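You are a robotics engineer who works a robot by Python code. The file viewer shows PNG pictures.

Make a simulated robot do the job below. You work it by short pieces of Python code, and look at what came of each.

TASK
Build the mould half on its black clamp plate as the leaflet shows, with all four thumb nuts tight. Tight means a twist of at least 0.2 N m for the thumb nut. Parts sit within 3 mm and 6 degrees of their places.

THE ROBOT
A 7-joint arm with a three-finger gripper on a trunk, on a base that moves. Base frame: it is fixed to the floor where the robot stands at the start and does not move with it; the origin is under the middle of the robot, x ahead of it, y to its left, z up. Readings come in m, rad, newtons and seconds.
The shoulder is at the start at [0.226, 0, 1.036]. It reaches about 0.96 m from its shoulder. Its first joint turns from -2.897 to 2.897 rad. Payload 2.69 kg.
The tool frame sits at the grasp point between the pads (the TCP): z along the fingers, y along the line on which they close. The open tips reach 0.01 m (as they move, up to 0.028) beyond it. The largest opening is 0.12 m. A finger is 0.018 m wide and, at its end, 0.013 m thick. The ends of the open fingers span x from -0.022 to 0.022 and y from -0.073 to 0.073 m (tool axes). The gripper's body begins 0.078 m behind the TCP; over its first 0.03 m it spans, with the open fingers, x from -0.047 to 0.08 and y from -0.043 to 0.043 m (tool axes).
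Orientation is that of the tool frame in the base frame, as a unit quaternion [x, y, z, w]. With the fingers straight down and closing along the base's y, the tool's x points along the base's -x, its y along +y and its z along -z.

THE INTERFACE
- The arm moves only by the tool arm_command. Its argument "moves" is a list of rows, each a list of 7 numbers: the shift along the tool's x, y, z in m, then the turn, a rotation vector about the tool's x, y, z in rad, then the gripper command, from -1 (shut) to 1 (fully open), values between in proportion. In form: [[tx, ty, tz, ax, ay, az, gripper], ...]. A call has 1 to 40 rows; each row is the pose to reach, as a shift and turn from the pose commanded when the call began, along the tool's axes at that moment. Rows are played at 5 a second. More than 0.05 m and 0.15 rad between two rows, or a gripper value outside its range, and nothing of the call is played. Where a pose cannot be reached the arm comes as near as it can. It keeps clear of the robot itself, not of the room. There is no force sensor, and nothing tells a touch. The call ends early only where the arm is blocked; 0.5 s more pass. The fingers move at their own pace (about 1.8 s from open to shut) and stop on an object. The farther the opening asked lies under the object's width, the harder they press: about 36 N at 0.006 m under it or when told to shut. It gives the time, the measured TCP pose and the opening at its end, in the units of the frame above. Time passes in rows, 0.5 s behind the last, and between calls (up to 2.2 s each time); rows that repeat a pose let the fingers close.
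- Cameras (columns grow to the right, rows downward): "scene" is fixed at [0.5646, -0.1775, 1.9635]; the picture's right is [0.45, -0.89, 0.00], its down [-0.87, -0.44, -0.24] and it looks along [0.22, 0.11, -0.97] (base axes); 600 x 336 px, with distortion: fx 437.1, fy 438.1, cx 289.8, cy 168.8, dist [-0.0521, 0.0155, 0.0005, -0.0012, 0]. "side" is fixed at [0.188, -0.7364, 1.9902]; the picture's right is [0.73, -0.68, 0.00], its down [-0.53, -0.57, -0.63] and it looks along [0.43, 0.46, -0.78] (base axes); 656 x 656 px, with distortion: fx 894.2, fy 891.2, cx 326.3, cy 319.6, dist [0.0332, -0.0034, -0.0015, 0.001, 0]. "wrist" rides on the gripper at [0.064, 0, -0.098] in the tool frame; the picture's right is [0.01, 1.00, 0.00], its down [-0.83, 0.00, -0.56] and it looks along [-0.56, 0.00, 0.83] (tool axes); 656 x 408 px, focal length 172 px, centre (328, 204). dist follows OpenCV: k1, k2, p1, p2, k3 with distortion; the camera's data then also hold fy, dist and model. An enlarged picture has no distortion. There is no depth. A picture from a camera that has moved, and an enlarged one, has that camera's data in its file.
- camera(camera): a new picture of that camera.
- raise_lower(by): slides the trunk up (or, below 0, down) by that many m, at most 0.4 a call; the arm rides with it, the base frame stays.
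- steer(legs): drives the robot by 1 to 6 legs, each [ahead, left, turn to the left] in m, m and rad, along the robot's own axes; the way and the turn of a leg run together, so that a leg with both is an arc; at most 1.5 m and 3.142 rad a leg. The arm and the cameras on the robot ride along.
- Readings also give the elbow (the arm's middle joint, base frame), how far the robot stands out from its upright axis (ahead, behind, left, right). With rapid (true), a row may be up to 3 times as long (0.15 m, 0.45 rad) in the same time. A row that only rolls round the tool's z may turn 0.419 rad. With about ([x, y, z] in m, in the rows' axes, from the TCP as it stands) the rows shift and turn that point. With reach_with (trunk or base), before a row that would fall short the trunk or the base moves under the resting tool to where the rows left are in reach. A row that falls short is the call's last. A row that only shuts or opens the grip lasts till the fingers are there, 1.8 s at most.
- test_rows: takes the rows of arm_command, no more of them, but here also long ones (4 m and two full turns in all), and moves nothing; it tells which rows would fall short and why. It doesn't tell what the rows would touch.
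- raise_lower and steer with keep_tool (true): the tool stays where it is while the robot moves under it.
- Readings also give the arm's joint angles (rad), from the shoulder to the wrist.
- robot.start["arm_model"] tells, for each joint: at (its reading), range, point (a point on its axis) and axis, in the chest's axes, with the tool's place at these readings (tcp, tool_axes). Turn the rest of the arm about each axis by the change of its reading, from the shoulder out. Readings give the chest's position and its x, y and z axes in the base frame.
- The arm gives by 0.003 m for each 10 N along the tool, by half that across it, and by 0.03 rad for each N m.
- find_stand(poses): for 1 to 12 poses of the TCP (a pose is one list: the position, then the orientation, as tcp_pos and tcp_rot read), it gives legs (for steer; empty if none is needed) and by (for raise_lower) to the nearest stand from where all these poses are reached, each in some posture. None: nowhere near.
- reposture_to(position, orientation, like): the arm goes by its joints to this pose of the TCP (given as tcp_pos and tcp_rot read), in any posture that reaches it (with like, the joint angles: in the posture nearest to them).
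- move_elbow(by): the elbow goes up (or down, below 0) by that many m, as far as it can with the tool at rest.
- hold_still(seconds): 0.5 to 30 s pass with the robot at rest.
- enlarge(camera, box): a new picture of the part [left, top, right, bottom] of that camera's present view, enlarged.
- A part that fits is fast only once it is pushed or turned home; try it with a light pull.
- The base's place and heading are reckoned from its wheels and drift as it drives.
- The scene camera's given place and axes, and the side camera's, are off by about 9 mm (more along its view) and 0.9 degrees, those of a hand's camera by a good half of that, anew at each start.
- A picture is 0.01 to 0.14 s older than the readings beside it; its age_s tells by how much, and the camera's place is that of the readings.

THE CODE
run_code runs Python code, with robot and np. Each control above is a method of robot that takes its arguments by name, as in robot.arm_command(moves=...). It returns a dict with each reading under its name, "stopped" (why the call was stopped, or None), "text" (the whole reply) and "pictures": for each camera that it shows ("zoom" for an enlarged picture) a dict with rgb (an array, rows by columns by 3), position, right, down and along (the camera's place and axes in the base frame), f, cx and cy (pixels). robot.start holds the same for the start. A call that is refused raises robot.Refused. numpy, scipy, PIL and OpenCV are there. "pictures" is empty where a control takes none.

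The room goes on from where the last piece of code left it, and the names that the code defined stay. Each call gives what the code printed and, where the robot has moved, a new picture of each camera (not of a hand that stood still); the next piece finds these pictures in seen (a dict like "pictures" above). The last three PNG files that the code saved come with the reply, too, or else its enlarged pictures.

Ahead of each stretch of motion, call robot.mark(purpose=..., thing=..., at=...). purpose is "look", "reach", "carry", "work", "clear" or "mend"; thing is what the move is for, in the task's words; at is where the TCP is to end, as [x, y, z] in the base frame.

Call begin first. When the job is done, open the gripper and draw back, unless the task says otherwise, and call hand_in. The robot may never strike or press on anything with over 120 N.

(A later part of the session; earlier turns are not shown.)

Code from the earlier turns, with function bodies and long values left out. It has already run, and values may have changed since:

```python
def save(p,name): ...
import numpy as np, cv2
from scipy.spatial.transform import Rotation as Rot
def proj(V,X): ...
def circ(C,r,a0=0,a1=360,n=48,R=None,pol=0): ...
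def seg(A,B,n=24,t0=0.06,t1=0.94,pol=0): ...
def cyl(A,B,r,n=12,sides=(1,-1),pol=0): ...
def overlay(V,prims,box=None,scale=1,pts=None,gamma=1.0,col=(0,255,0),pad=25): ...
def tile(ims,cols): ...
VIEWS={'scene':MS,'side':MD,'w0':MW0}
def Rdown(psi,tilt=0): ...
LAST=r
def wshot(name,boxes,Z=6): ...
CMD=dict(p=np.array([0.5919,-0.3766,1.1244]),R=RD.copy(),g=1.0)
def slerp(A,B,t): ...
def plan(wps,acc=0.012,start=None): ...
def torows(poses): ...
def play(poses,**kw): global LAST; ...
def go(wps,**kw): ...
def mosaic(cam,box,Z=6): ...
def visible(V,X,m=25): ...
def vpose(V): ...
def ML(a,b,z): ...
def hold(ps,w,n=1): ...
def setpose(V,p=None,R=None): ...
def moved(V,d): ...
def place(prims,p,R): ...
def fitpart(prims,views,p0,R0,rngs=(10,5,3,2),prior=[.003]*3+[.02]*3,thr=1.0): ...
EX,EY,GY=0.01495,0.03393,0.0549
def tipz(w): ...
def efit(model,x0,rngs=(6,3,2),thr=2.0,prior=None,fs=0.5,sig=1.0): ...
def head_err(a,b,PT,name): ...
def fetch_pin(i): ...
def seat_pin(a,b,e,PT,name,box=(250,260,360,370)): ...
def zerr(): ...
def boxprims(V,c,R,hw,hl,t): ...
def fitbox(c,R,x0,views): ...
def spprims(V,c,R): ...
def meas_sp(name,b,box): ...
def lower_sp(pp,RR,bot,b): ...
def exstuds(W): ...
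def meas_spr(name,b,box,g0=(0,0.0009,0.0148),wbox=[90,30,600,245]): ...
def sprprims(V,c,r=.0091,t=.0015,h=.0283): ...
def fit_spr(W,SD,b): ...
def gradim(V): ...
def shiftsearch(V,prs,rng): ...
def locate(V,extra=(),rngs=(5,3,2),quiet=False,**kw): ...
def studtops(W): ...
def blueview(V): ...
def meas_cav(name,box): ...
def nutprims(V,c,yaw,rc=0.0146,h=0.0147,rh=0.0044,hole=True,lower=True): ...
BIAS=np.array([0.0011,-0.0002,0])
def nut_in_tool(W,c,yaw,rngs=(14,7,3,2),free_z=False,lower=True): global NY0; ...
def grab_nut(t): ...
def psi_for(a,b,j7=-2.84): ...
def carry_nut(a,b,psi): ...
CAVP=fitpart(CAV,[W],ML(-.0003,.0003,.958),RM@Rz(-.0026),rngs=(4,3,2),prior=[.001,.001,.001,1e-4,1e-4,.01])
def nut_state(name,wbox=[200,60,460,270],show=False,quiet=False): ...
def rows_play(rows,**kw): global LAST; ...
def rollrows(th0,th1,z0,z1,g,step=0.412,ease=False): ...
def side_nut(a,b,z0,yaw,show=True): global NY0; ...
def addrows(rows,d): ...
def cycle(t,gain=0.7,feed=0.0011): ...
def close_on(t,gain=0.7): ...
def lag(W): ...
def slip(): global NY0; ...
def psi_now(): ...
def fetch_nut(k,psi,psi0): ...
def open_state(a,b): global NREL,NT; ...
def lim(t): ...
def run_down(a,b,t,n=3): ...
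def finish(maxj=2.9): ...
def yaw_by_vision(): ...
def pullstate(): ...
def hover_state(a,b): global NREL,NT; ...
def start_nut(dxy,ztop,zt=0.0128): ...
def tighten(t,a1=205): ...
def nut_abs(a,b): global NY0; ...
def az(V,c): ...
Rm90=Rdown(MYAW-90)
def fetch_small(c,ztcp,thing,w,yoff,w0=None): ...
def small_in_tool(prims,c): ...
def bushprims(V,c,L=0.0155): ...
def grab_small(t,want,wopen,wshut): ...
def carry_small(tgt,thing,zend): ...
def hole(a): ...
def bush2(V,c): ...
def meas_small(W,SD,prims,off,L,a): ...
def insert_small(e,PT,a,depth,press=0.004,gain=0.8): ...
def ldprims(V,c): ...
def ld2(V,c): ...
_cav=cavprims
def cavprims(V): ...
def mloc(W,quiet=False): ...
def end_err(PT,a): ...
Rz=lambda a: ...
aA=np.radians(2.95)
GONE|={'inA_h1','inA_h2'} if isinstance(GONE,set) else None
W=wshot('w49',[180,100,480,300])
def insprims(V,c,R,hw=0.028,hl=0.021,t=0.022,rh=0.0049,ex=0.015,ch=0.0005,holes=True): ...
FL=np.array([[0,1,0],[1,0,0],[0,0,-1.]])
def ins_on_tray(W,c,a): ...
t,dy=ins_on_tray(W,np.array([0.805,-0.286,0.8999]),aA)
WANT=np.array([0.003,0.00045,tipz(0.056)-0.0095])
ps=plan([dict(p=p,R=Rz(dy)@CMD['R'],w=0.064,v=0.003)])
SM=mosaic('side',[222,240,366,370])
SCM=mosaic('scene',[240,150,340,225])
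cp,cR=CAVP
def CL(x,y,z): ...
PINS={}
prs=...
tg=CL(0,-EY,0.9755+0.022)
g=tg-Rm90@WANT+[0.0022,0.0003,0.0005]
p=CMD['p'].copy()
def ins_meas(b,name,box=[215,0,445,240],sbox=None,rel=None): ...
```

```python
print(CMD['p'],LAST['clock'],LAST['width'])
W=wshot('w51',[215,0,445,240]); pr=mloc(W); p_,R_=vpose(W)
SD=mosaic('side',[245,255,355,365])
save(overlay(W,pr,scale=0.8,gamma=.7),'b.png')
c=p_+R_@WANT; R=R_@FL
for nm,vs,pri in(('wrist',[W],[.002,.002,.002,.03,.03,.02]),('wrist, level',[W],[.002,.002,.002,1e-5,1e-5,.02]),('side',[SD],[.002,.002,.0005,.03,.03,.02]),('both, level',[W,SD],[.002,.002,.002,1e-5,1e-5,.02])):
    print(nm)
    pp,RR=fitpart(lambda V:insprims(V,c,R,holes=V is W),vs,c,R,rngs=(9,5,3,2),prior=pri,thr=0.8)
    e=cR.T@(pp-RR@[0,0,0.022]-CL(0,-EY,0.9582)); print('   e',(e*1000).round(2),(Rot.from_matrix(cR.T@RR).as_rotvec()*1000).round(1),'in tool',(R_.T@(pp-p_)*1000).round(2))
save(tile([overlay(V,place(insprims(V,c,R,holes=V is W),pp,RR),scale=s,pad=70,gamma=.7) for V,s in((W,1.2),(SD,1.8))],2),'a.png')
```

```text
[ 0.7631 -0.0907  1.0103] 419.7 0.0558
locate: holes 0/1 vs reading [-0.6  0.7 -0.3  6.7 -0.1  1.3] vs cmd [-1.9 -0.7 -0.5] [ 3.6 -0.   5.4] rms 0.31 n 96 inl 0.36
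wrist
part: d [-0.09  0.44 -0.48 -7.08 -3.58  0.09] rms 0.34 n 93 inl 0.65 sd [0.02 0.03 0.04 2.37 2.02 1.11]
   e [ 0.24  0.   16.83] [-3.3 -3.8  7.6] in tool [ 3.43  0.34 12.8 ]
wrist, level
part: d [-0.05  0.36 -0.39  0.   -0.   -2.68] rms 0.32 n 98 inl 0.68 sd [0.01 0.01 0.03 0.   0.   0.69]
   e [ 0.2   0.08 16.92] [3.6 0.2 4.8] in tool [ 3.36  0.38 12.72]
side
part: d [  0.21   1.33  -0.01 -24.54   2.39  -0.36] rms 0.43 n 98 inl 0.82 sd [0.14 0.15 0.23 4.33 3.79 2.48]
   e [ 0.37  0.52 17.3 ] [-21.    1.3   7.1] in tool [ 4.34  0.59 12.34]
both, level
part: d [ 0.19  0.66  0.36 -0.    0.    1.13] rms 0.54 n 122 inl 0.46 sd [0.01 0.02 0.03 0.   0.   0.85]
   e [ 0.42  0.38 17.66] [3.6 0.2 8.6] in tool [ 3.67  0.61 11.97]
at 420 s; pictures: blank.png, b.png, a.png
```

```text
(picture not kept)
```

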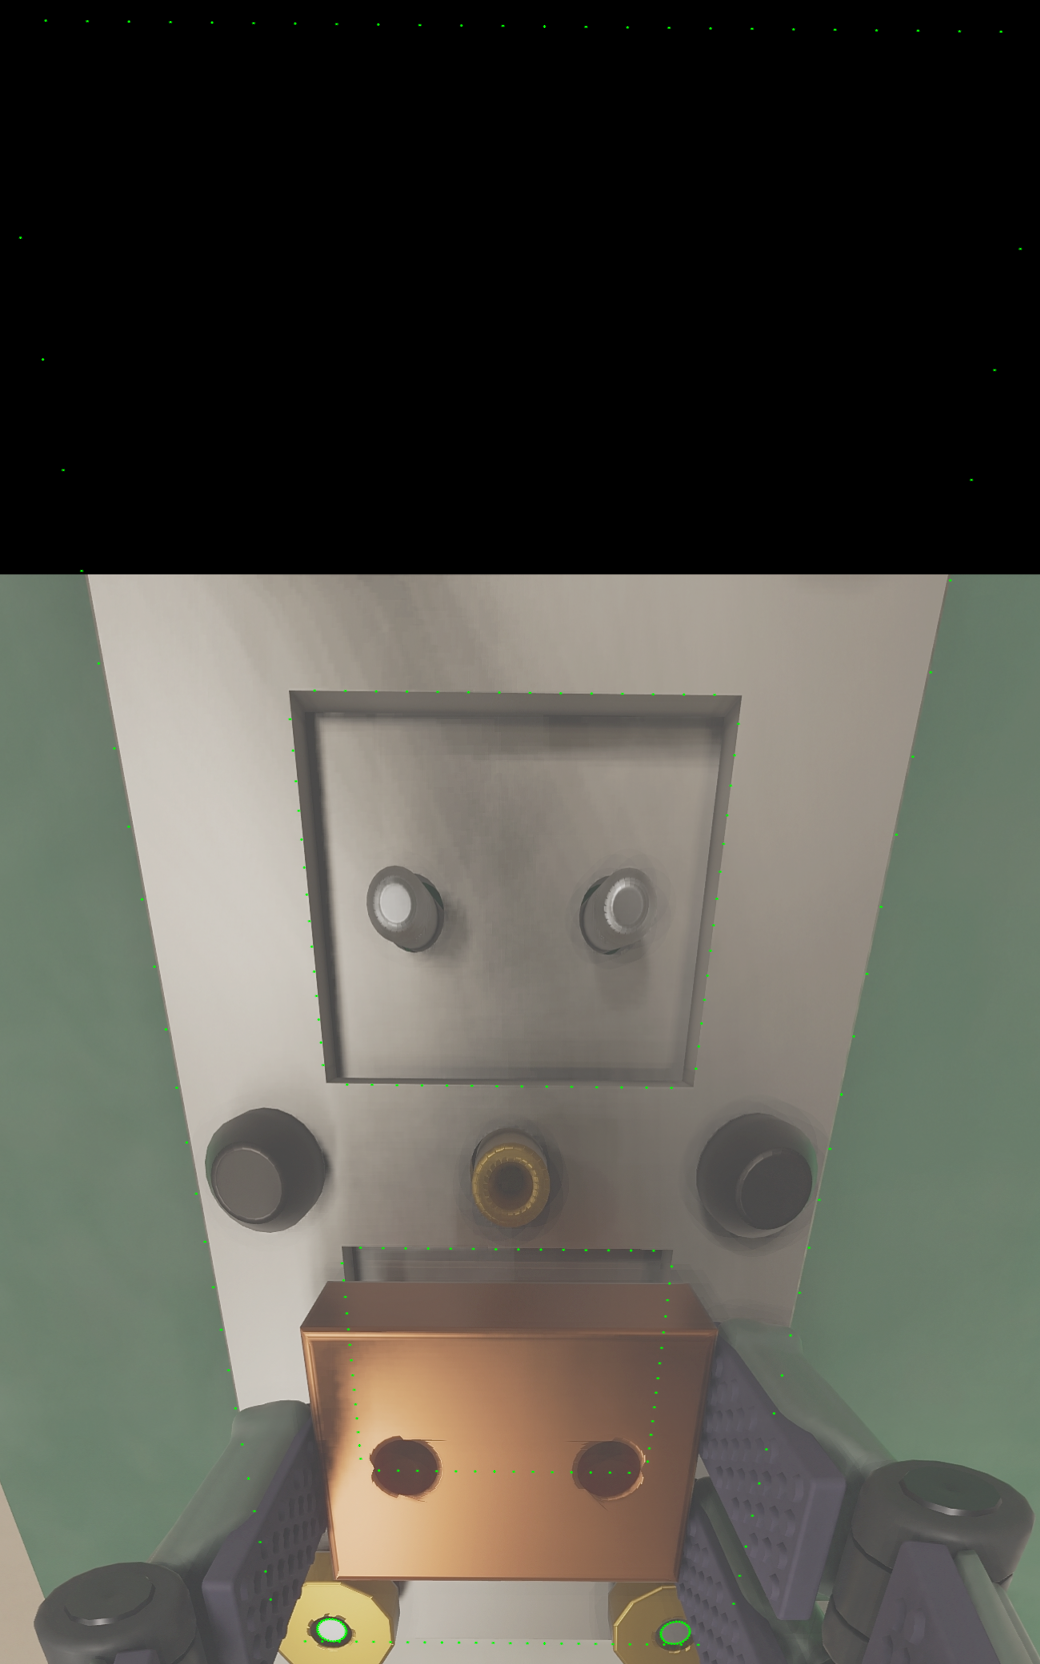

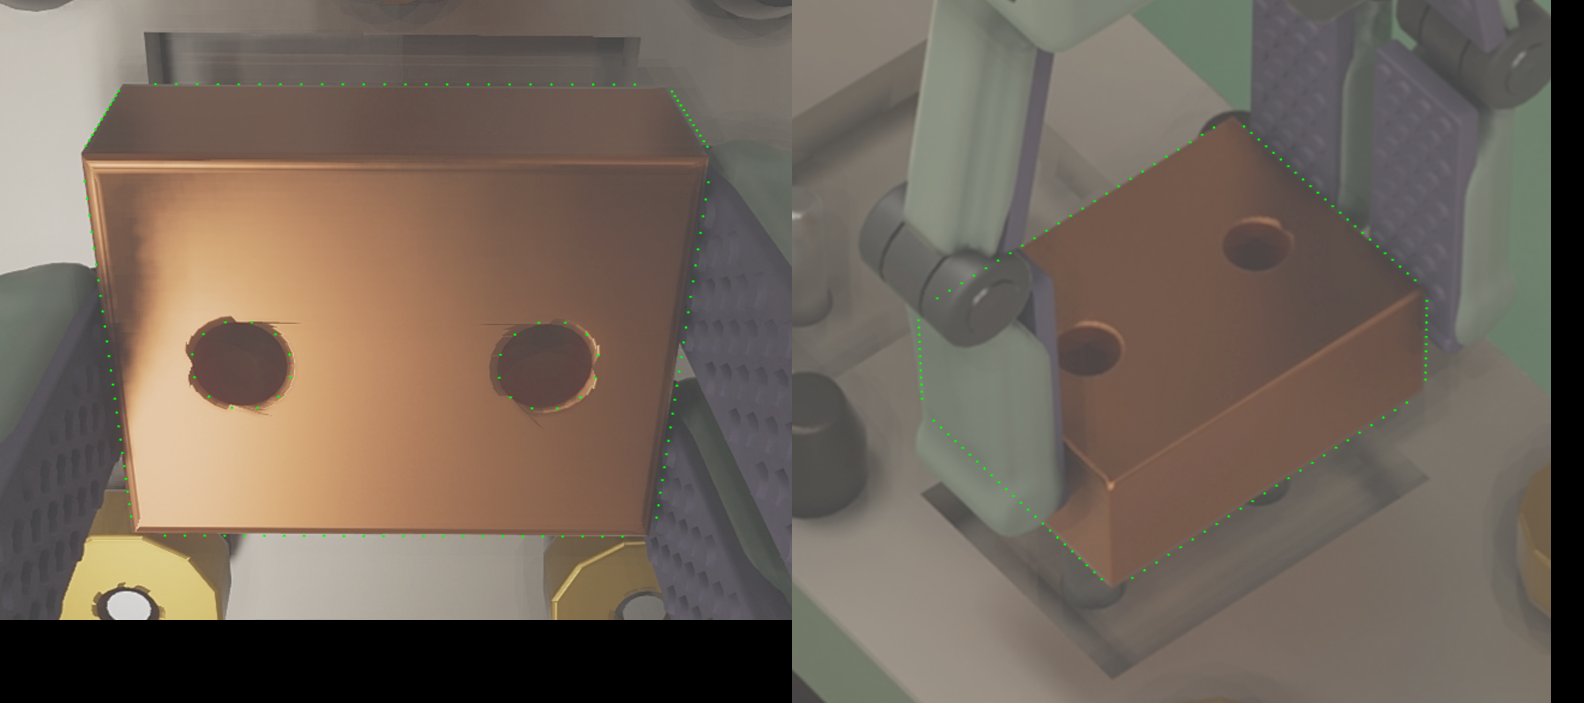

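```python
REL=(np.array([0.00336,0.00038,0.01272]),FL.copy())
def ins_now(b,name='tmp',box=[215,0,445,240]):
    W=wshot(name,box); mloc(W); p_,R_=vpose(W); c=p_+R_@REL[0]; R=R_@REL[1]
    pp,RR=fitpart(lambda V:insprims(V,c,R),[W],c,R,rngs=(5,3,2),prior=[.001,.001,.001,.005,.005,.01],thr=0.8)
    e=cR.T@(pp-RR@[0,0,0.022]-CL(0,b*EY,0.9582)); rv=Rot.from_matrix(cR.T@RR).as_rotvec()
    print('underside - pocket top',(e*1000).round(2),'rot',(rv*1000).round(1),'in tool',(R_.T@(pp-p_)*1000).round(2),'z lag %.2f'%((p_[2]-CMD['p'][2])*1000))
    save(overlay(W,place(insprims(W,c,R),pp,RR),scale=1.0,pad=110,gamma=.7),'a.png')
    return e,rv
p=CMD['p']+cR@[-0.0002,0.0001,0]; R=Rz(-0.005)@CMD['R']
robot.mark(purpose='carry',thing='copper insert',at=[p[0],p[1],0.9829])
go([dict(p=p+[0,0,-0.003],R=R,v=0.003,blend=0),dict(p=p+[0,0,-0.008],v=0.002,blend=0),dict(p=p+[0,0,-0.0148],v=0.003)])
e,rv=ins_now(-1)
```

```text
t=421.1 cmd=[ 0.7629 -0.0906  0.9955] err_mm=[-1.9  0.1 -1.3] rot_mrad=[-3.  3. -1.] w=0.0558 q=[-0.84  1.82  1.18  2.05 -1.99 -1.78  0.33] chestz=1.0359 stop=None
locate: holes 0/1 vs reading [-0.1 -0.7 -0.1  9.1 -2.   2.9] vs cmd [-2.1 -0.7 -0.6] [ 7.  -0.2  3. ] rms 0.42 n 127 inl 0.47
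part: d [ 0.02  0.02  0.02 -1.39 -0.06 -3.93] rms 0.33 n 104 inl 0.72 sd [0.02 0.03 0.03 1.67 1.49 0.82]
underside - pocket top [-0.09  0.29  2.08] rot [ 5.6  0.1 -3.9] in tool [ 3.39  0.4  12.7 ] z lag -0.57
at 421 s; pictures: scene, wrist, side, blank.png, a.png
```

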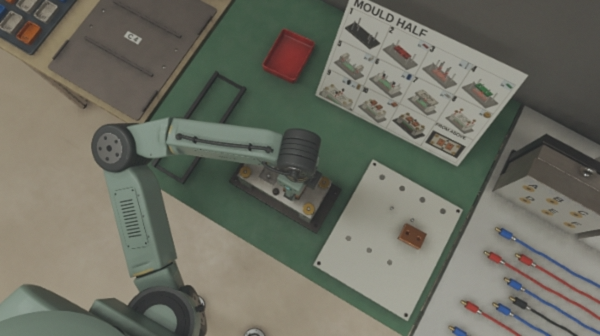

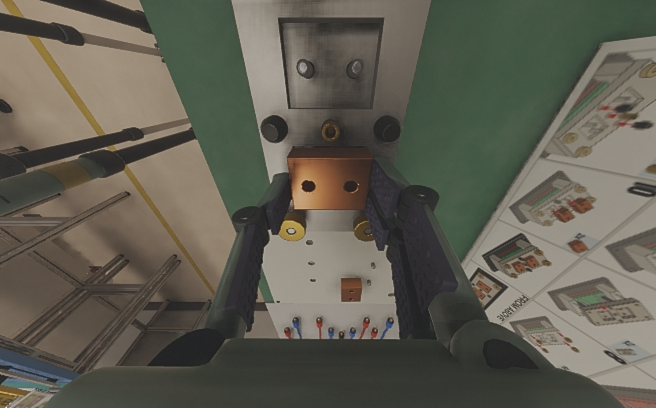

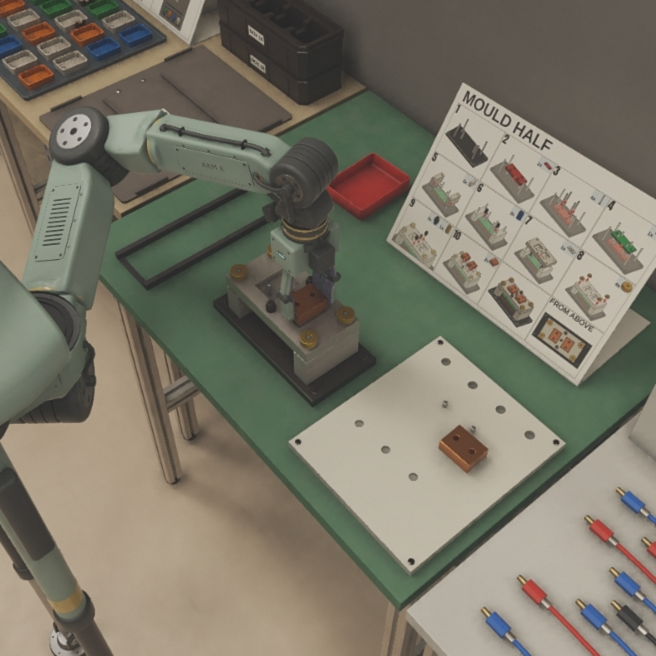

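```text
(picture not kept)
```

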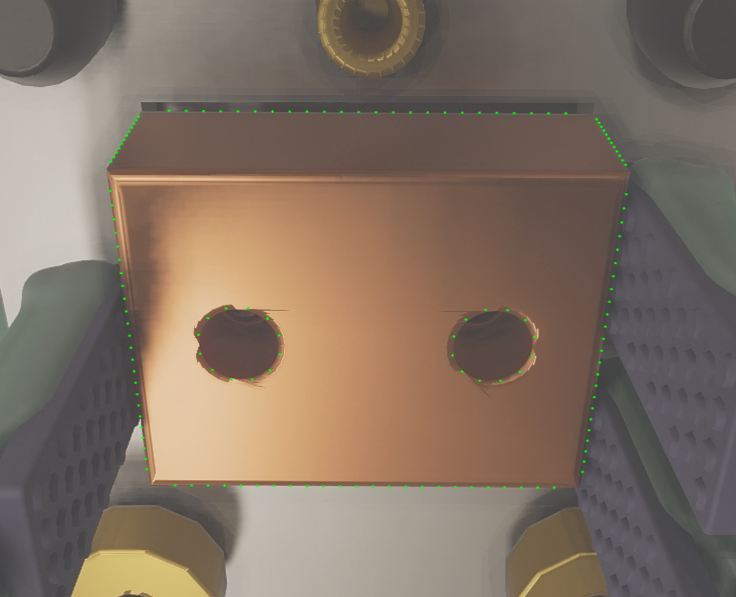

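```python
p=CMD['p']+cR@[0,-0.0001,0]
robot.mark(purpose='work',thing='copper insert',at=[p[0],p[1],0.9829])
go([dict(p=p+[0,0,-0.005],v=0.002,blend=0),dict(p=p+[0,0,-e[2]-0.010-0.004],v=0.003)])
e,rv=ins_now(-1)
```

```text
t=422.7 cmd=[ 0.7629 -0.0907  0.9794] err_mm=[-1.1  0.2  2.6] rot_mrad=[-3.  3. -1.] w=0.0558 q=[-0.84  1.8   1.2   2.06 -1.96 -1.77  0.33] chestz=1.0361 stop=None
locate: holes 0/0 vs reading [ 0.4 -0.6  1.1  1.7 -0.6  2.4] vs cmd [-1.6 -0.2  4.1] [-1.1  3.   2.2] rms 0.31 n 74 inl 0.36
part: d [ 0.02  0.04  0.   -1.78  0.18 -4.36] rms 0.39 n 86 inl 0.60 sd [0.02 0.03 0.03 1.76 1.57 0.9 ]
underside - pocket top [ 0.3   0.45 -9.36] rot [-3.   3.  -5.1] in tool [ 3.4   0.4  12.72] z lag 4.12
at 423 s; pictures: scene, wrist, side, blank.png, a.png
```

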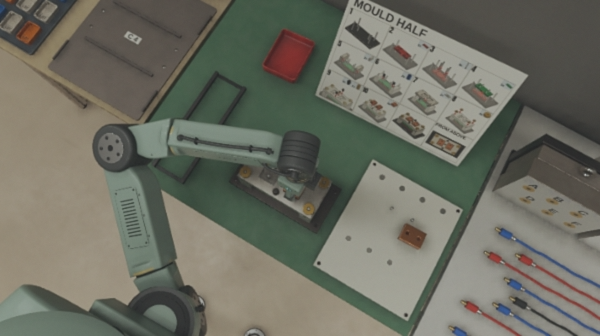

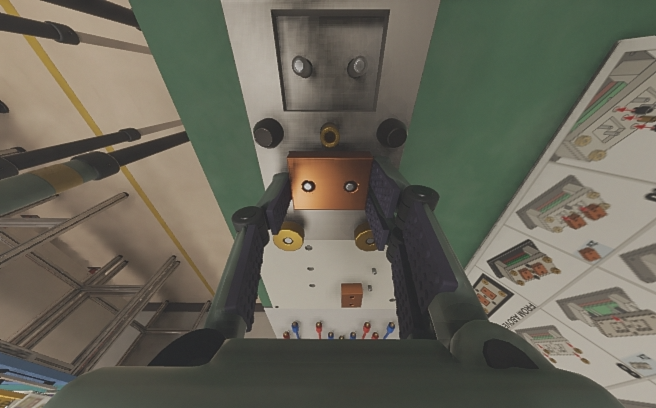

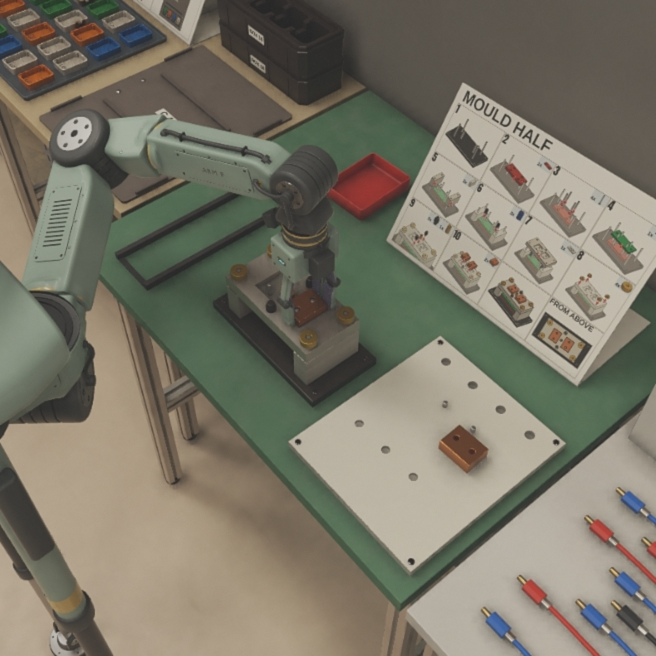

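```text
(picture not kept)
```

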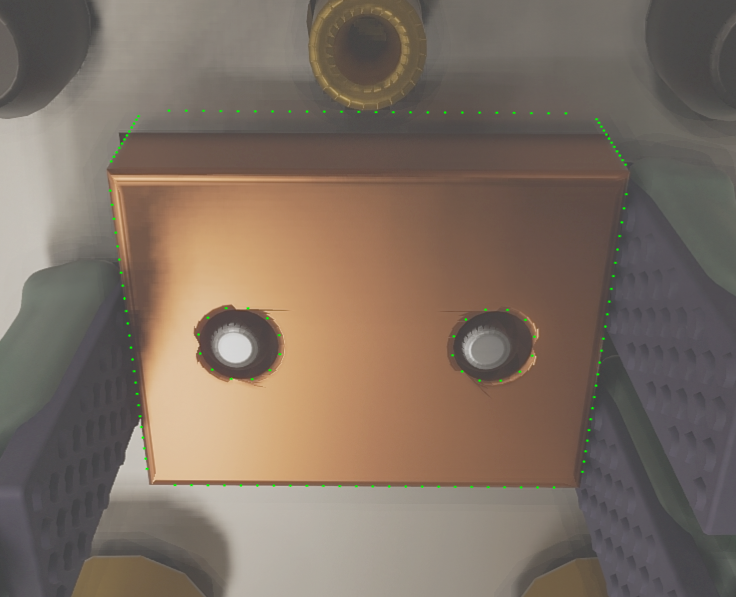

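```python
robot.mark(purpose='clear',thing='copper insert',at=[0.761,-0.091,1.035])
p=CMD['p']+[0,0,0.0033]
ps=plan([dict(p=p,v=0.003)]); ps=hold(ps,0.066,1); play(ps)
cB=np.array([0.7918,-0.3914,0.8999]); aB=np.radians(89.12)
RB=Rdown(89.12-90-0.2)
WANT=np.array([-0.003,0.00045,tipz(0.056)-0.0095])
g=cB-RB@WANT+BIAS; print(g)
p=CMD['p'].copy()
wps=[dict(p=[p[0],p[1],1.04],v=0.025,blend=0.02),dict(p=[g[0],g[1],0.99],R=RB,w=0.072,blend=0.04),dict(p=g+[0,0,0.03],v=0.03,blend=0.0),dict(p=g+[0,0,0.003],v=0.012)]
ps=plan(wps)
for q in ps: print(q[0].round(3),end=' ')
tr=robot.test_rows(moves=torows(ps)); print(tr['text'][:300])
```

```text
t=423.6 cmd=[ 0.7629 -0.0907  0.9827] err_mm=[-1.2  0.1 -1. ] rot_mrad=[-0. -3.  1.] w=0.0657 q=[-0.84  1.8   1.2   2.07 -1.96 -1.77  0.32] chestz=1.0358 stop=None
[ 0.7899 -0.392   0.9122]
[ 0.763 -0.091  0.99 ] [ 0.763 -0.091  1.01 ] [ 0.763 -0.095  1.033] [ 0.765 -0.114  1.036] [ 0.767 -0.139  1.032] [ 0.769 -0.164  1.028] [ 0.772 -0.188  1.024] [ 0.774 -0.213  1.02 ] [ 0.776 -0.238  1.016] [ 0.778 -0.263  1.011] [ 0.781 -0.287  1.007] [ 0.783 -0.312  1.003] [ 0.785 -0.337  0.999] [ 0.787 -0.361  0.995] [ 0.789 -0.379  0.988] [ 0.79  -0.392  0.967] [ 0.79  -0.392  0.946] [ 0.79  -0.392  0.934] [ 0.79  -0.392  0.922] [ 0.79  -0.392  0.915] every row is in reach
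at 424 s; pictures: scene, wrist, side
```

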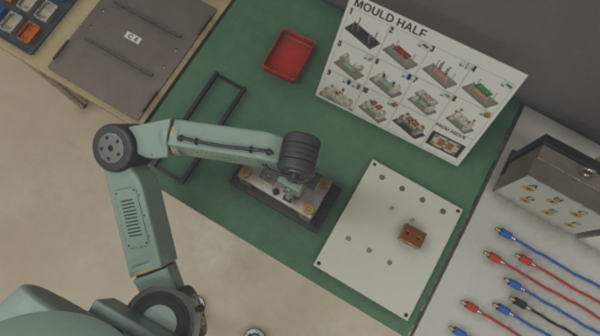

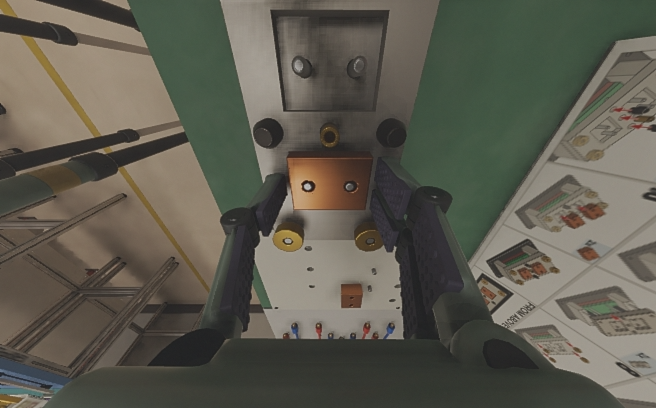

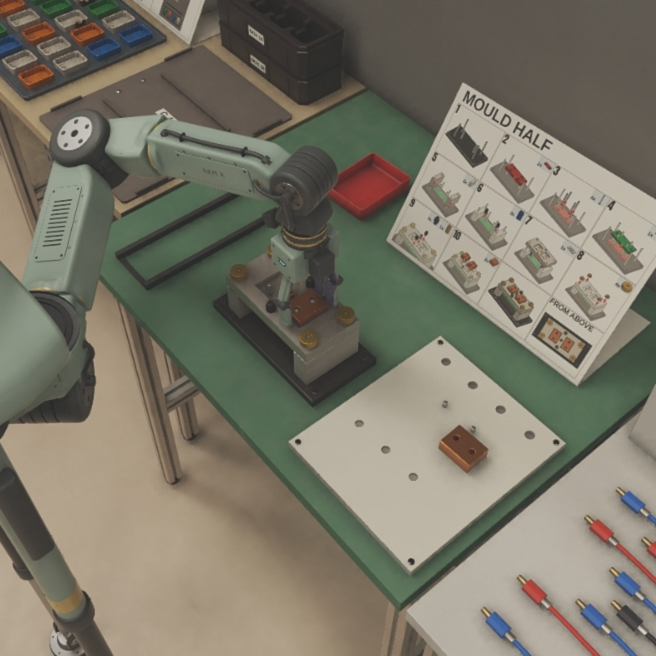

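```python
robot.mark(purpose='reach',thing='copper insert',at=[*g])
play(ps)
GONE|={'inB_h1','inB_h2'}
W=wshot('w52',[180,40,480,300])
try: locate(W)
except Exception as ex: print('loc',ex); setpose(W)
t,dy=ins_on_tray(W,cB,aB)
```

```text
t=428.1 cmd=[ 0.7899 -0.392   0.9152] err_mm=[-1.6 -0.7  0.1] rot_mrad=[ 0.  2. -1.] w=0.0722 q=[ 0.    1.85  1.58  1.5  -1.85 -1.58 -1.48] chestz=1.0357 stop=None
locate: holes 3/3 vs reading [ 0.1 -0.1 -0.3 -0.4  0.9  0.6] vs cmd [-1.  -0.2  0.4] [-1.1  2.8 -0.1] rms 0.29 n 73 inl 0.21
[ 791.93 -391.38  900.47 1558.61] rms 0.47 inl 0.67 in tool [-3.09  0.93 15.12] yaw 6.7
at 428 s; pictures: scene, wrist, side, blank.png, a.png
```

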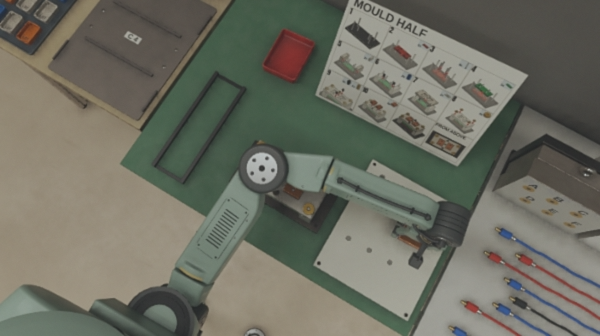

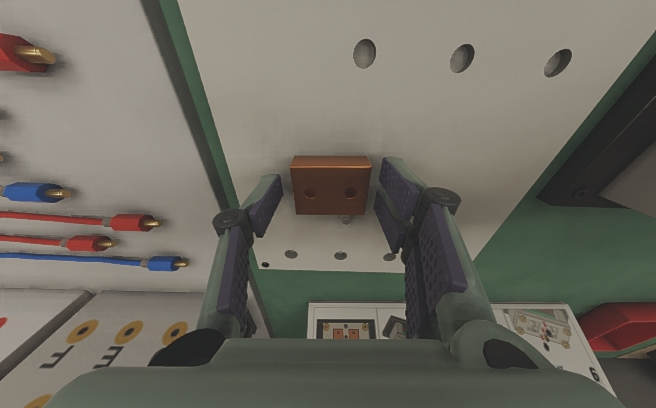

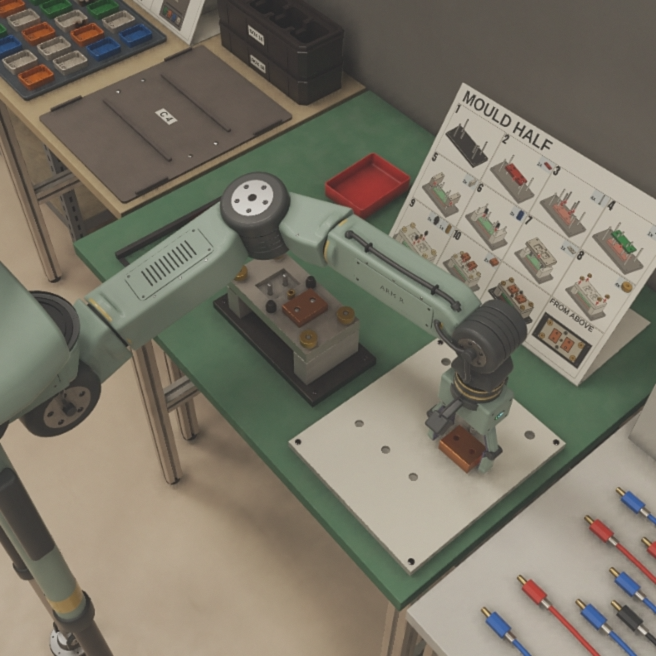

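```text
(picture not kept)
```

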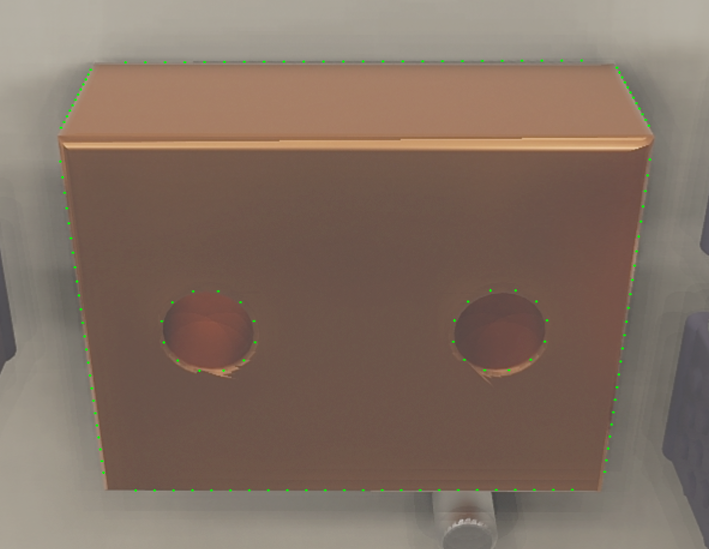

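```python
p=CMD['p']+CMD['R']@(t-WANT); print(p-CMD['p'])
assert np.abs(p-CMD['p']).max()<0.005
ps=plan([dict(p=p,R=Rz(dy*0.7)@CMD['R'],w=0.064,v=0.003)]); play(hold(ps,0.046,2))
assert 0.053<LAST['width']<0.058
```

```text
[ 0.0001  0.0005 -0.0028]
t=429.6 cmd=[ 0.79   -0.3915  0.9124] err_mm=[-0.4  0.2 -0.7] rot_mrad=[-2.  0.  4.] w=0.0561 q=[-0.    1.85  1.58  1.5  -1.85 -1.58 -1.49] chestz=1.0357 stop=None
at 430 s; pictures: scene, wrist, side
```

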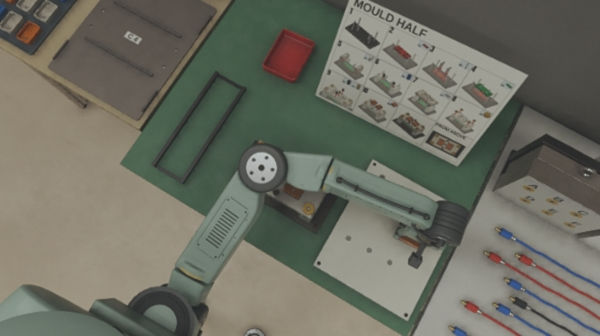

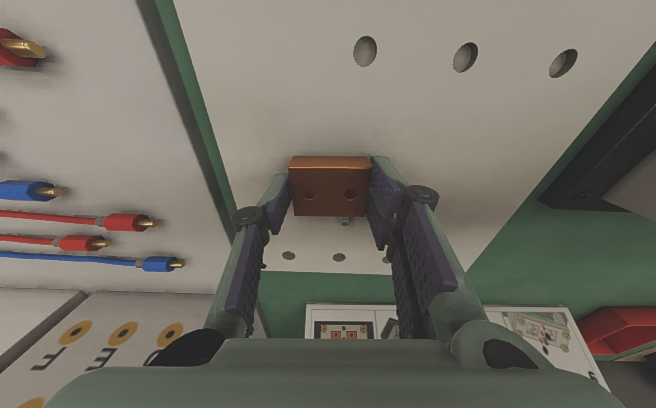

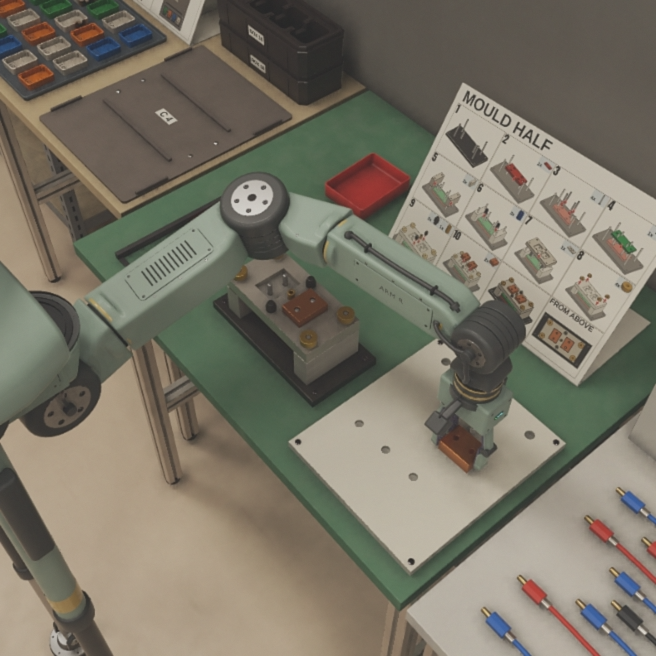

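```python
tg=CL(0.0002,EY+0.0001,0.9755+0.022)
g=tg-Rm90@WANT+[0.0021,0.0004,0.0008]; print(g)
p=CMD['p'].copy(); Rm=Rz(-0.002)@Rm90
robot.mark(purpose='carry',thing='copper insert',at=[g[0],g[1],0.9829])
go([dict(p=p+[0,0,0.012],v=0.006,blend=0),dict(p=[p[0],p[1],0.975],v=0.03,blend=0.03),dict(p=[0.784,-0.29,1.04],R=slerp(CMD['R'],Rm,0.35),v=0.035,blend=0.04),dict(p=[g[0],g[1],1.04],R=Rm,v=0.035,blend=0.015),dict(p=g,v=0.01)])
W=wshot('w53',[215,0,445,240]); pr=mloc(W); p_,R_=vpose(W)
save(overlay(W,[q for q in pr],box=None,scale=0.5,gamma=.7),'b.png')
SD=mosaic('side',[225,225,335,335])
c=p_+R_@WANT; R=R_@FL
for nm,vs,pri in(('side',[SD],[.002,.002,.0005,.01,.01,.02]),('wrist',[W],[.002,.002,.002,.03,.03,.02]),('wrist, level',[W],[.002,.002,.002,1e-5,1e-5,.02])):
    print(nm)
    pp,RR=fitpart(lambda V:insprims(V,c,R,holes=V is W),vs,c,R,rngs=(9,5,3,2),prior=pri,thr=0.8)
    e=cR.T@(pp-RR@[0,0,0.022]-CL(0,EY,0.9582)); rv=Rot.from_matrix(cR.T@RR).as_rotvec(); print('   e',(e*1000).round(2),(rv*1000).round(1),'in tool',(R_.T@(pp-p_)*1000).round(2))
REL=(R_.T@(pp-p_),R_.T@RR)
save(tile([overlay(V,place(insprims(V,c,R,holes=V is W),pp,RR),scale=s,pad=70,gamma=.7) for V,s in((W,1.2),(SD,1.8))],2),'a.png')
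```

```text
[ 0.7674 -0.0168  1.0106]
t=434.3 cmd=[ 0.7674 -0.0168  1.0106] err_mm=[-1.9  1.  -1.5] rot_mrad=[0. 3. 3.] w=0.0561 q=[-1.05  1.87  1.16  2.04 -2.03 -1.78  0.53] chestz=1.0348 stop=None
locate: holes 0/1 vs reading [ 0.5  0.  -0.2 -4.3 -1.3  1.3] vs cmd [-1.2  0.4 -1.1] [-3.5  1.7  5. ] rms 0.45 n 94 inl 0.35
side
part: d [ 0.97  2.06 -0.03 -7.93 -1.31 -7.93] rms 0.40 n 77 inl 0.64 sd [0.14 0.17 0.24 3.83 2.96 2.35]
   e [ 1.92  2.76 17.03] [-11.4  -0.2  -2.9] in tool [-0.89  1.31 12.34]
wrist
part: d [-0.07  0.6   0.6   2.38 -1.93 -6.04] rms 0.30 n 98 inl 0.68 sd [0.02 0.03 0.03 2.09 1.78 0.95]
   e [ 0.96  1.47 17.66] [-1.1 -0.3 -1. ] in tool [-2.4   0.35 11.72]
wrist, level
part: d [-0.05  0.63  0.59  0.   -0.   -6.61] rms 0.30 n 95 inl 0.66 sd [0.01 0.02 0.03 0.   0.   0.68]
   e [ 0.94  1.44 17.64] [-3.6  1.6 -1.6] in tool [-2.38  0.37 11.74]
at 434 s; pictures: scene, wrist, side, b.png, blank.png, a.png
```

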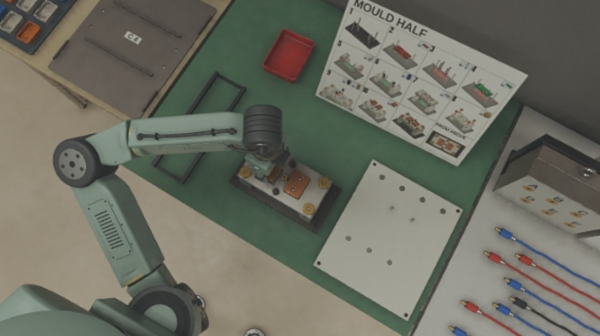

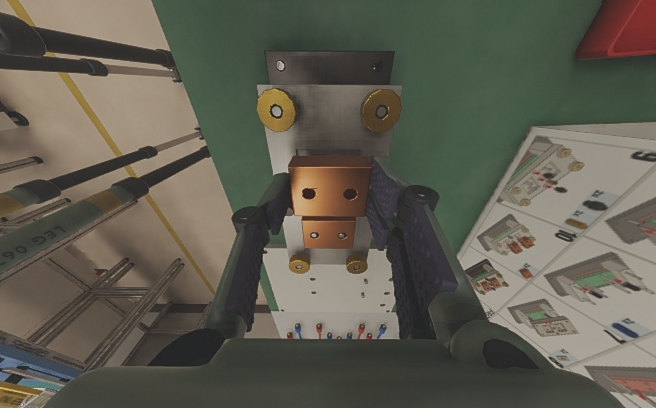

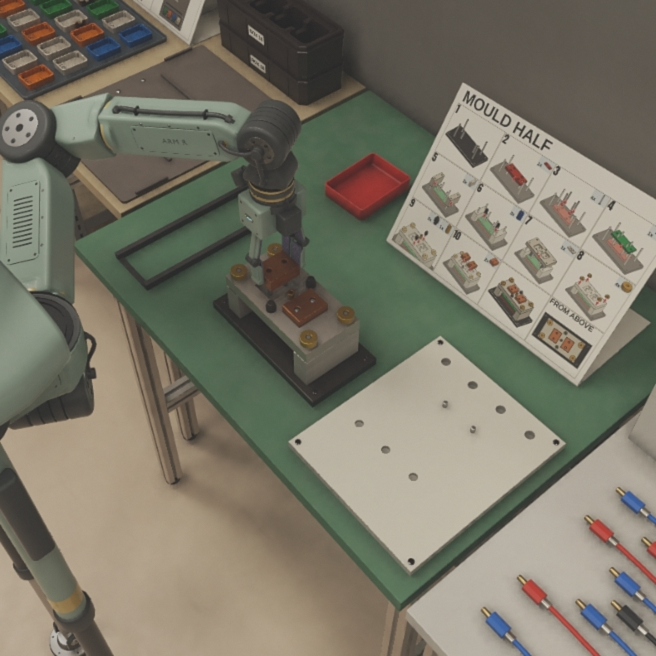

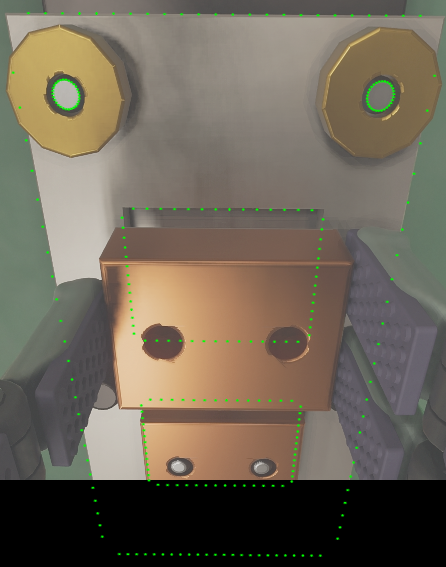

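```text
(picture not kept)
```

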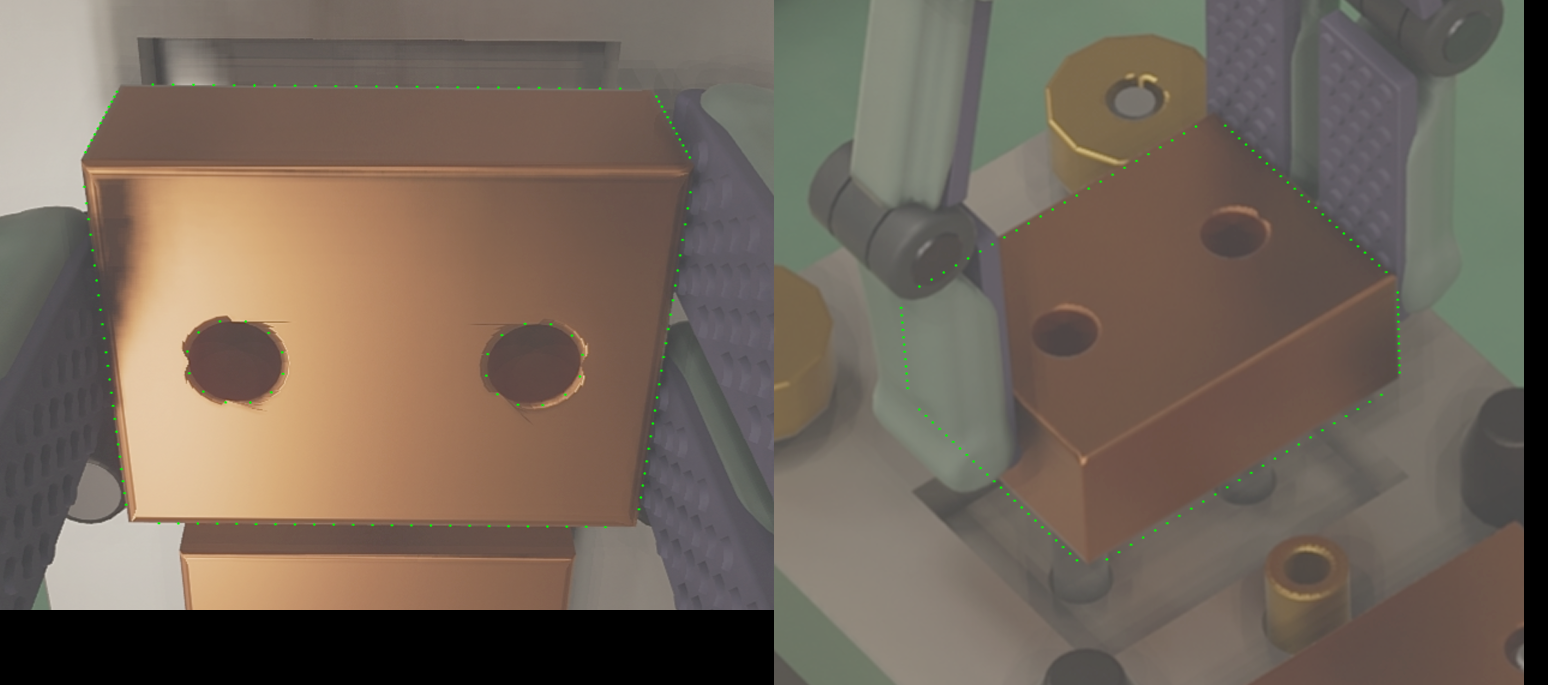

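```python
c0=_cav(W)
for q in c0: print(q[0],np.round(q[1],4),np.round(q[2],4) if q[0]!='c' else q[2])
```

```text
c [0.039 0.    0.   ] 0.0063
c [0. 0. 0.] 0.0063
c [-0.039  0.     0.   ] 0.0063
s [0.0287 0.0556 0.    ] [0.0287 0.0123 0.    ]
s [0.0287 0.0123 0.    ] [-0.0287  0.0123  0.    ]
s [-0.0287  0.0123  0.    ] [-0.0287  0.0556  0.    ]
s [-0.0287  0.0556  0.    ] [0.0287 0.0556 0.    ]
s [ 0.0287 -0.0123  0.    ] [ 0.0287 -0.0556  0.    ]
s [ 0.0287 -0.0556  0.    ] [-0.0287 -0.0556  0.    ]
s [-0.0287 -0.0556  0.    ] [-0.0287 -0.0123  0.    ]
s [-0.0287 -0.0123  0.    ] [ 0.0287 -0.0123  0.    ]
s [ 0.0519  0.1008 -0.0002] [ 0.0519 -0.1008 -0.0002]
s [ 0.0519 -0.1008 -0.0002] [-0.0519 -0.1008 -0.0002]
s [-0.0519 -0.1008 -0.0002] [-0.0519  0.1008 -0.0002]
s [-0.0519  0.1008 -0.0002] [ 0.0519  0.1008 -0.0002]
at 434 s; pictures: none, as the robot has not moved
```

```python
def mloc2(W,quiet=False):
    setpose(W); A=np.array
    L=[seg(A([-.0519,.1008,-.0002]),A([.0519,.1008,-.0002]),n=30),seg(A([-.0287,.0556,0]),A([.0287,.0556,0]),n=30)]
    for s in(1,-1):
        L+=[seg(A([s*.0519,.1008,-.0002]),A([s*.0519,.052,-.0002]),n=24),seg(A([s*.0287,.0556,0]),A([s*.0287,.049,0]),n=8)]
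    ex=place(L,*CAVP)
    ex+=[q for q in [circ(ML(a*.0359-.0003,b*.0859-.0001,.9714),.003,n=24) for a in(1,-1) for b in(1,-1)] if visible(W,q[1],40)]
    sg=np.array([.0007]*3+[.002]*3)
    d,I=efit(lambda d:[(U,p) for U in [moved(W,d)] for p in ex],np.zeros(6),rngs=(10,6,3,2),prior=sg,thr=1.0)
    U=moved(W,d); W['p']=U['p']; W['R']=U['R']; p,R=vpose(W)
    print('locate2',(d*1000).round(1),'vs cmd',((p-W['cmd'][0])*1000).round(1),(Rot.from_matrix(R@W['cmd'][1].T).as_rotvec()*1000).round(1),'rms %.2f n %d inl %.2f'%(I['rms'],I['n'],I['inl']))
    return ex
W=wshot('w54',[225,45,435,290]); pr=mloc2(W); p_,R_=vpose(W)
c=p_+R_@REL[0]; R=R_@REL[1]
pp,RR=fitpart(lambda V:insprims(V,c,R),[W],c,R,rngs=(5,3,2),prior=[.002,.002,.002,1e-5,1e-5,.02],thr=0.8)
e=cR.T@(pp-RR@[0,0,0.022]-CL(0,EY,0.9582)); rv=Rot.from_matrix(cR.T@RR).as_rotvec(); print('   e',(e*1000).round(2),(rv*1000).round(1),'in tool',(R_.T@(pp-p_)*1000).round(2))
save(overlay(W,pr+place(insprims(W,c,R),pp,RR),scale=1.0,gamma=.7),'a.png')
# pin tops of this pocket as seen by the wrist camera in the earlier view
Wp=VIEWS['w51']
for a in(1,-1):
    c=CL(a*EX,EY,0.970)
    x,I=efit(lambda x:[(Wp,circ(np.r_[x[:2],0.970],x[2],n=24))],[c[0],c[1],0.0025],rngs=(8,4,2),thr=0.8)
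    print(a,(cR.T@(np.r_[x[:2],0.970]-c)*1000).round(2),x[2],I['inl'])
```

```text
locate2 [ 0.4 -0.6  0.4  7.4 -1.5  0.8] vs cmd [-1.3 -0.3 -0.5] [8.2 1.5 4.5] rms 0.35 n 142 inl 0.65
part: d [-0.   -0.    0.02  0.   -0.   -0.03] rms 0.30 n 102 inl 0.71 sd [0.01 0.02 0.03 0.   0.   0.64]
   e [ 0.87  1.18 18.15] [ 8.1  2.  -2.1] in tool [-2.38  0.36 11.72]
1 [ 0.23 -0.08 -0.  ] 0.002438167178343741 0.625
-1 [-0.16 -0.22 -0.  ] 0.001997197934720822 1.0
at 434 s; pictures: blank.png, a.png
```

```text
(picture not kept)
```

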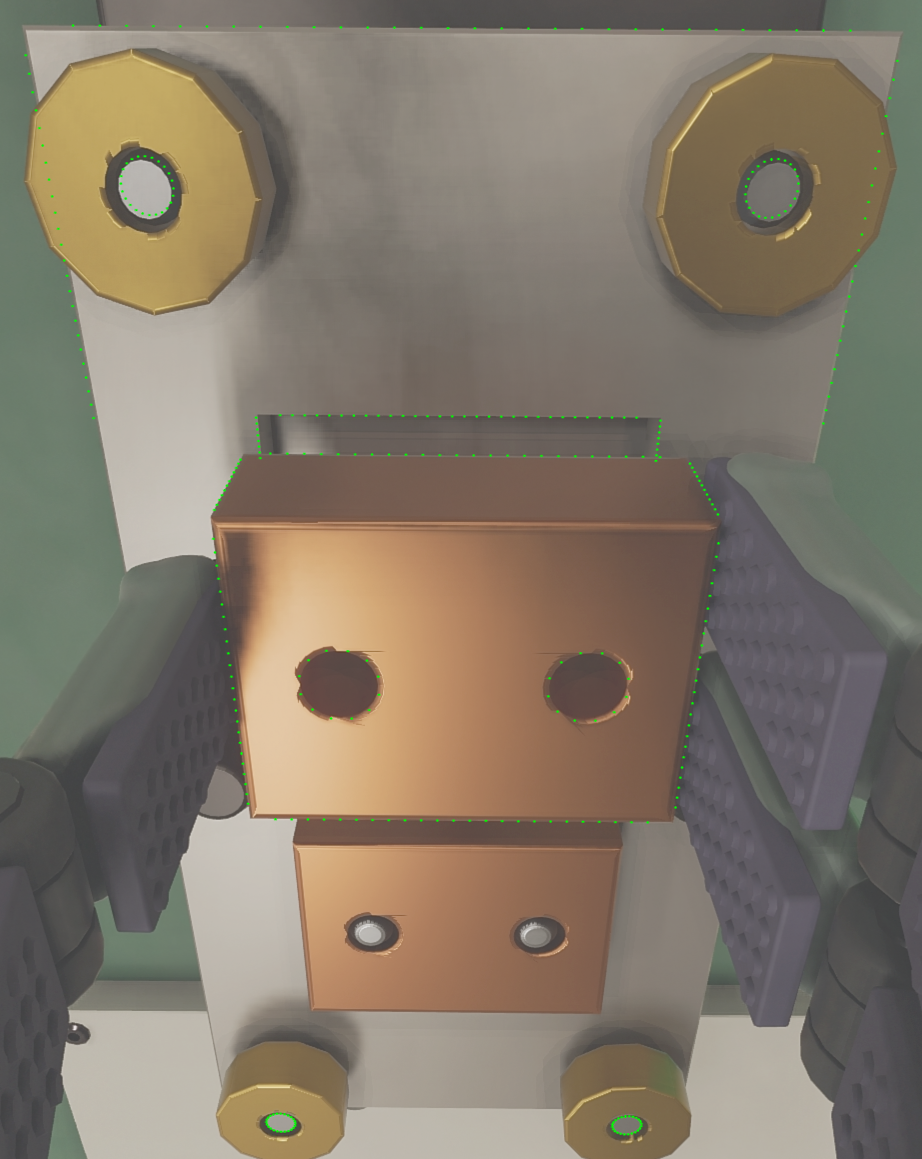

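```python
def ins_now2(b=1):
    W=wshot('tmp',[225,25,435,290]); mloc2(W); p_,R_=vpose(W); c=p_+R_@REL[0]; R=R_@REL[1]
    pp,RR=fitpart(lambda V:insprims(V,c,R),[W],c,R,rngs=(5,3,2),prior=[.001,.001,.001,.005,.005,.01],thr=0.8)
    e=cR.T@(pp-RR@[0,0,0.022]-CL(0,b*EY,0.9582)); rv=Rot.from_matrix(cR.T@RR).as_rotvec()
    print('underside - pocket top',(e*1000).round(2),'rot',(rv*1000).round(1),'in tool',(R_.T@(pp-p_)*1000).round(2),'z lag %.2f'%((p_[2]-CMD['p'][2])*1000))
    save(overlay(W,place(insprims(W,c,R),pp,RR),scale=1.0,pad=110,gamma=.7),'a.png')
    return e,rv
p=CMD['p']+cR@[-0.00085,-0.0014,0]; R=Rz(0.001)@CMD['R']
robot.mark(purpose='carry',thing='copper insert',at=[p[0],p[1],0.9822])
go([dict(p=p+[0,0,-0.003],R=R,v=0.002,blend=0),dict(p=p+[0,0,-0.009],v=0.002,blend=0),dict(p=p+[0,0,-0.0157],v=0.003)])
e,rv=ins_now2()
```

```text
t=436.2 cmd=[ 0.7665 -0.0182  0.9949] err_mm=[-2.1  1.1 -0.8] rot_mrad=[0. 3. 2.] w=0.0561 q=[-1.05  1.85  1.18  2.07 -2.01 -1.76  0.51] chestz=1.0347 stop=None
locate2 [-0.1 -0.7  0.6  9.1 -0.3  1.1] vs cmd [-2.2 -0.3 -0.4] [11.   2.2  3.3] rms 0.38 n 136 inl 0.62
part: d [ 0.04 -0.04 -0.06  0.93 -0.04 -0.45] rms 0.36 n 89 inl 0.62 sd [0.02 0.03 0.04 1.69 1.61 0.95]
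underside - pocket top [-0.86 -0.23  2.54] rot [11.8  2.9 -2.7] in tool [-2.41  0.41 11.8 ] z lag -0.36
at 436 s; pictures: scene, wrist, side, blank.png, a.png
```

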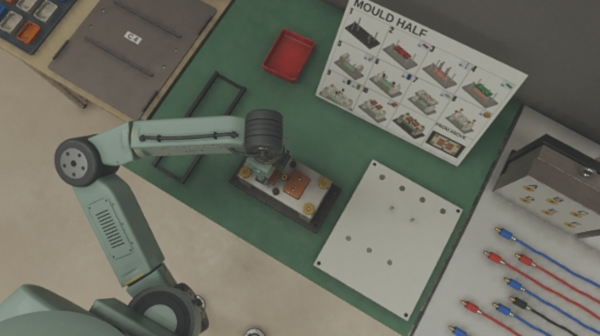

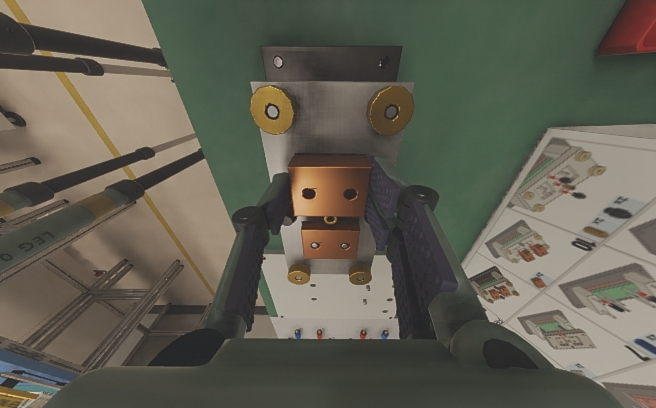

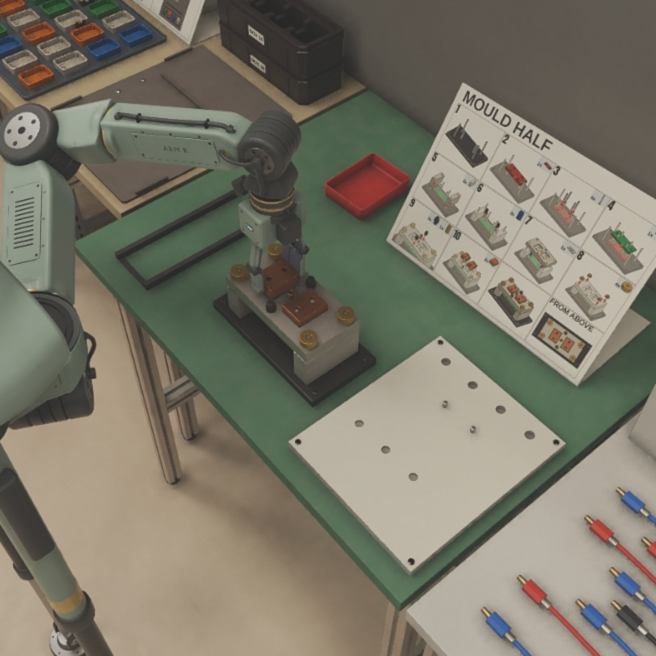

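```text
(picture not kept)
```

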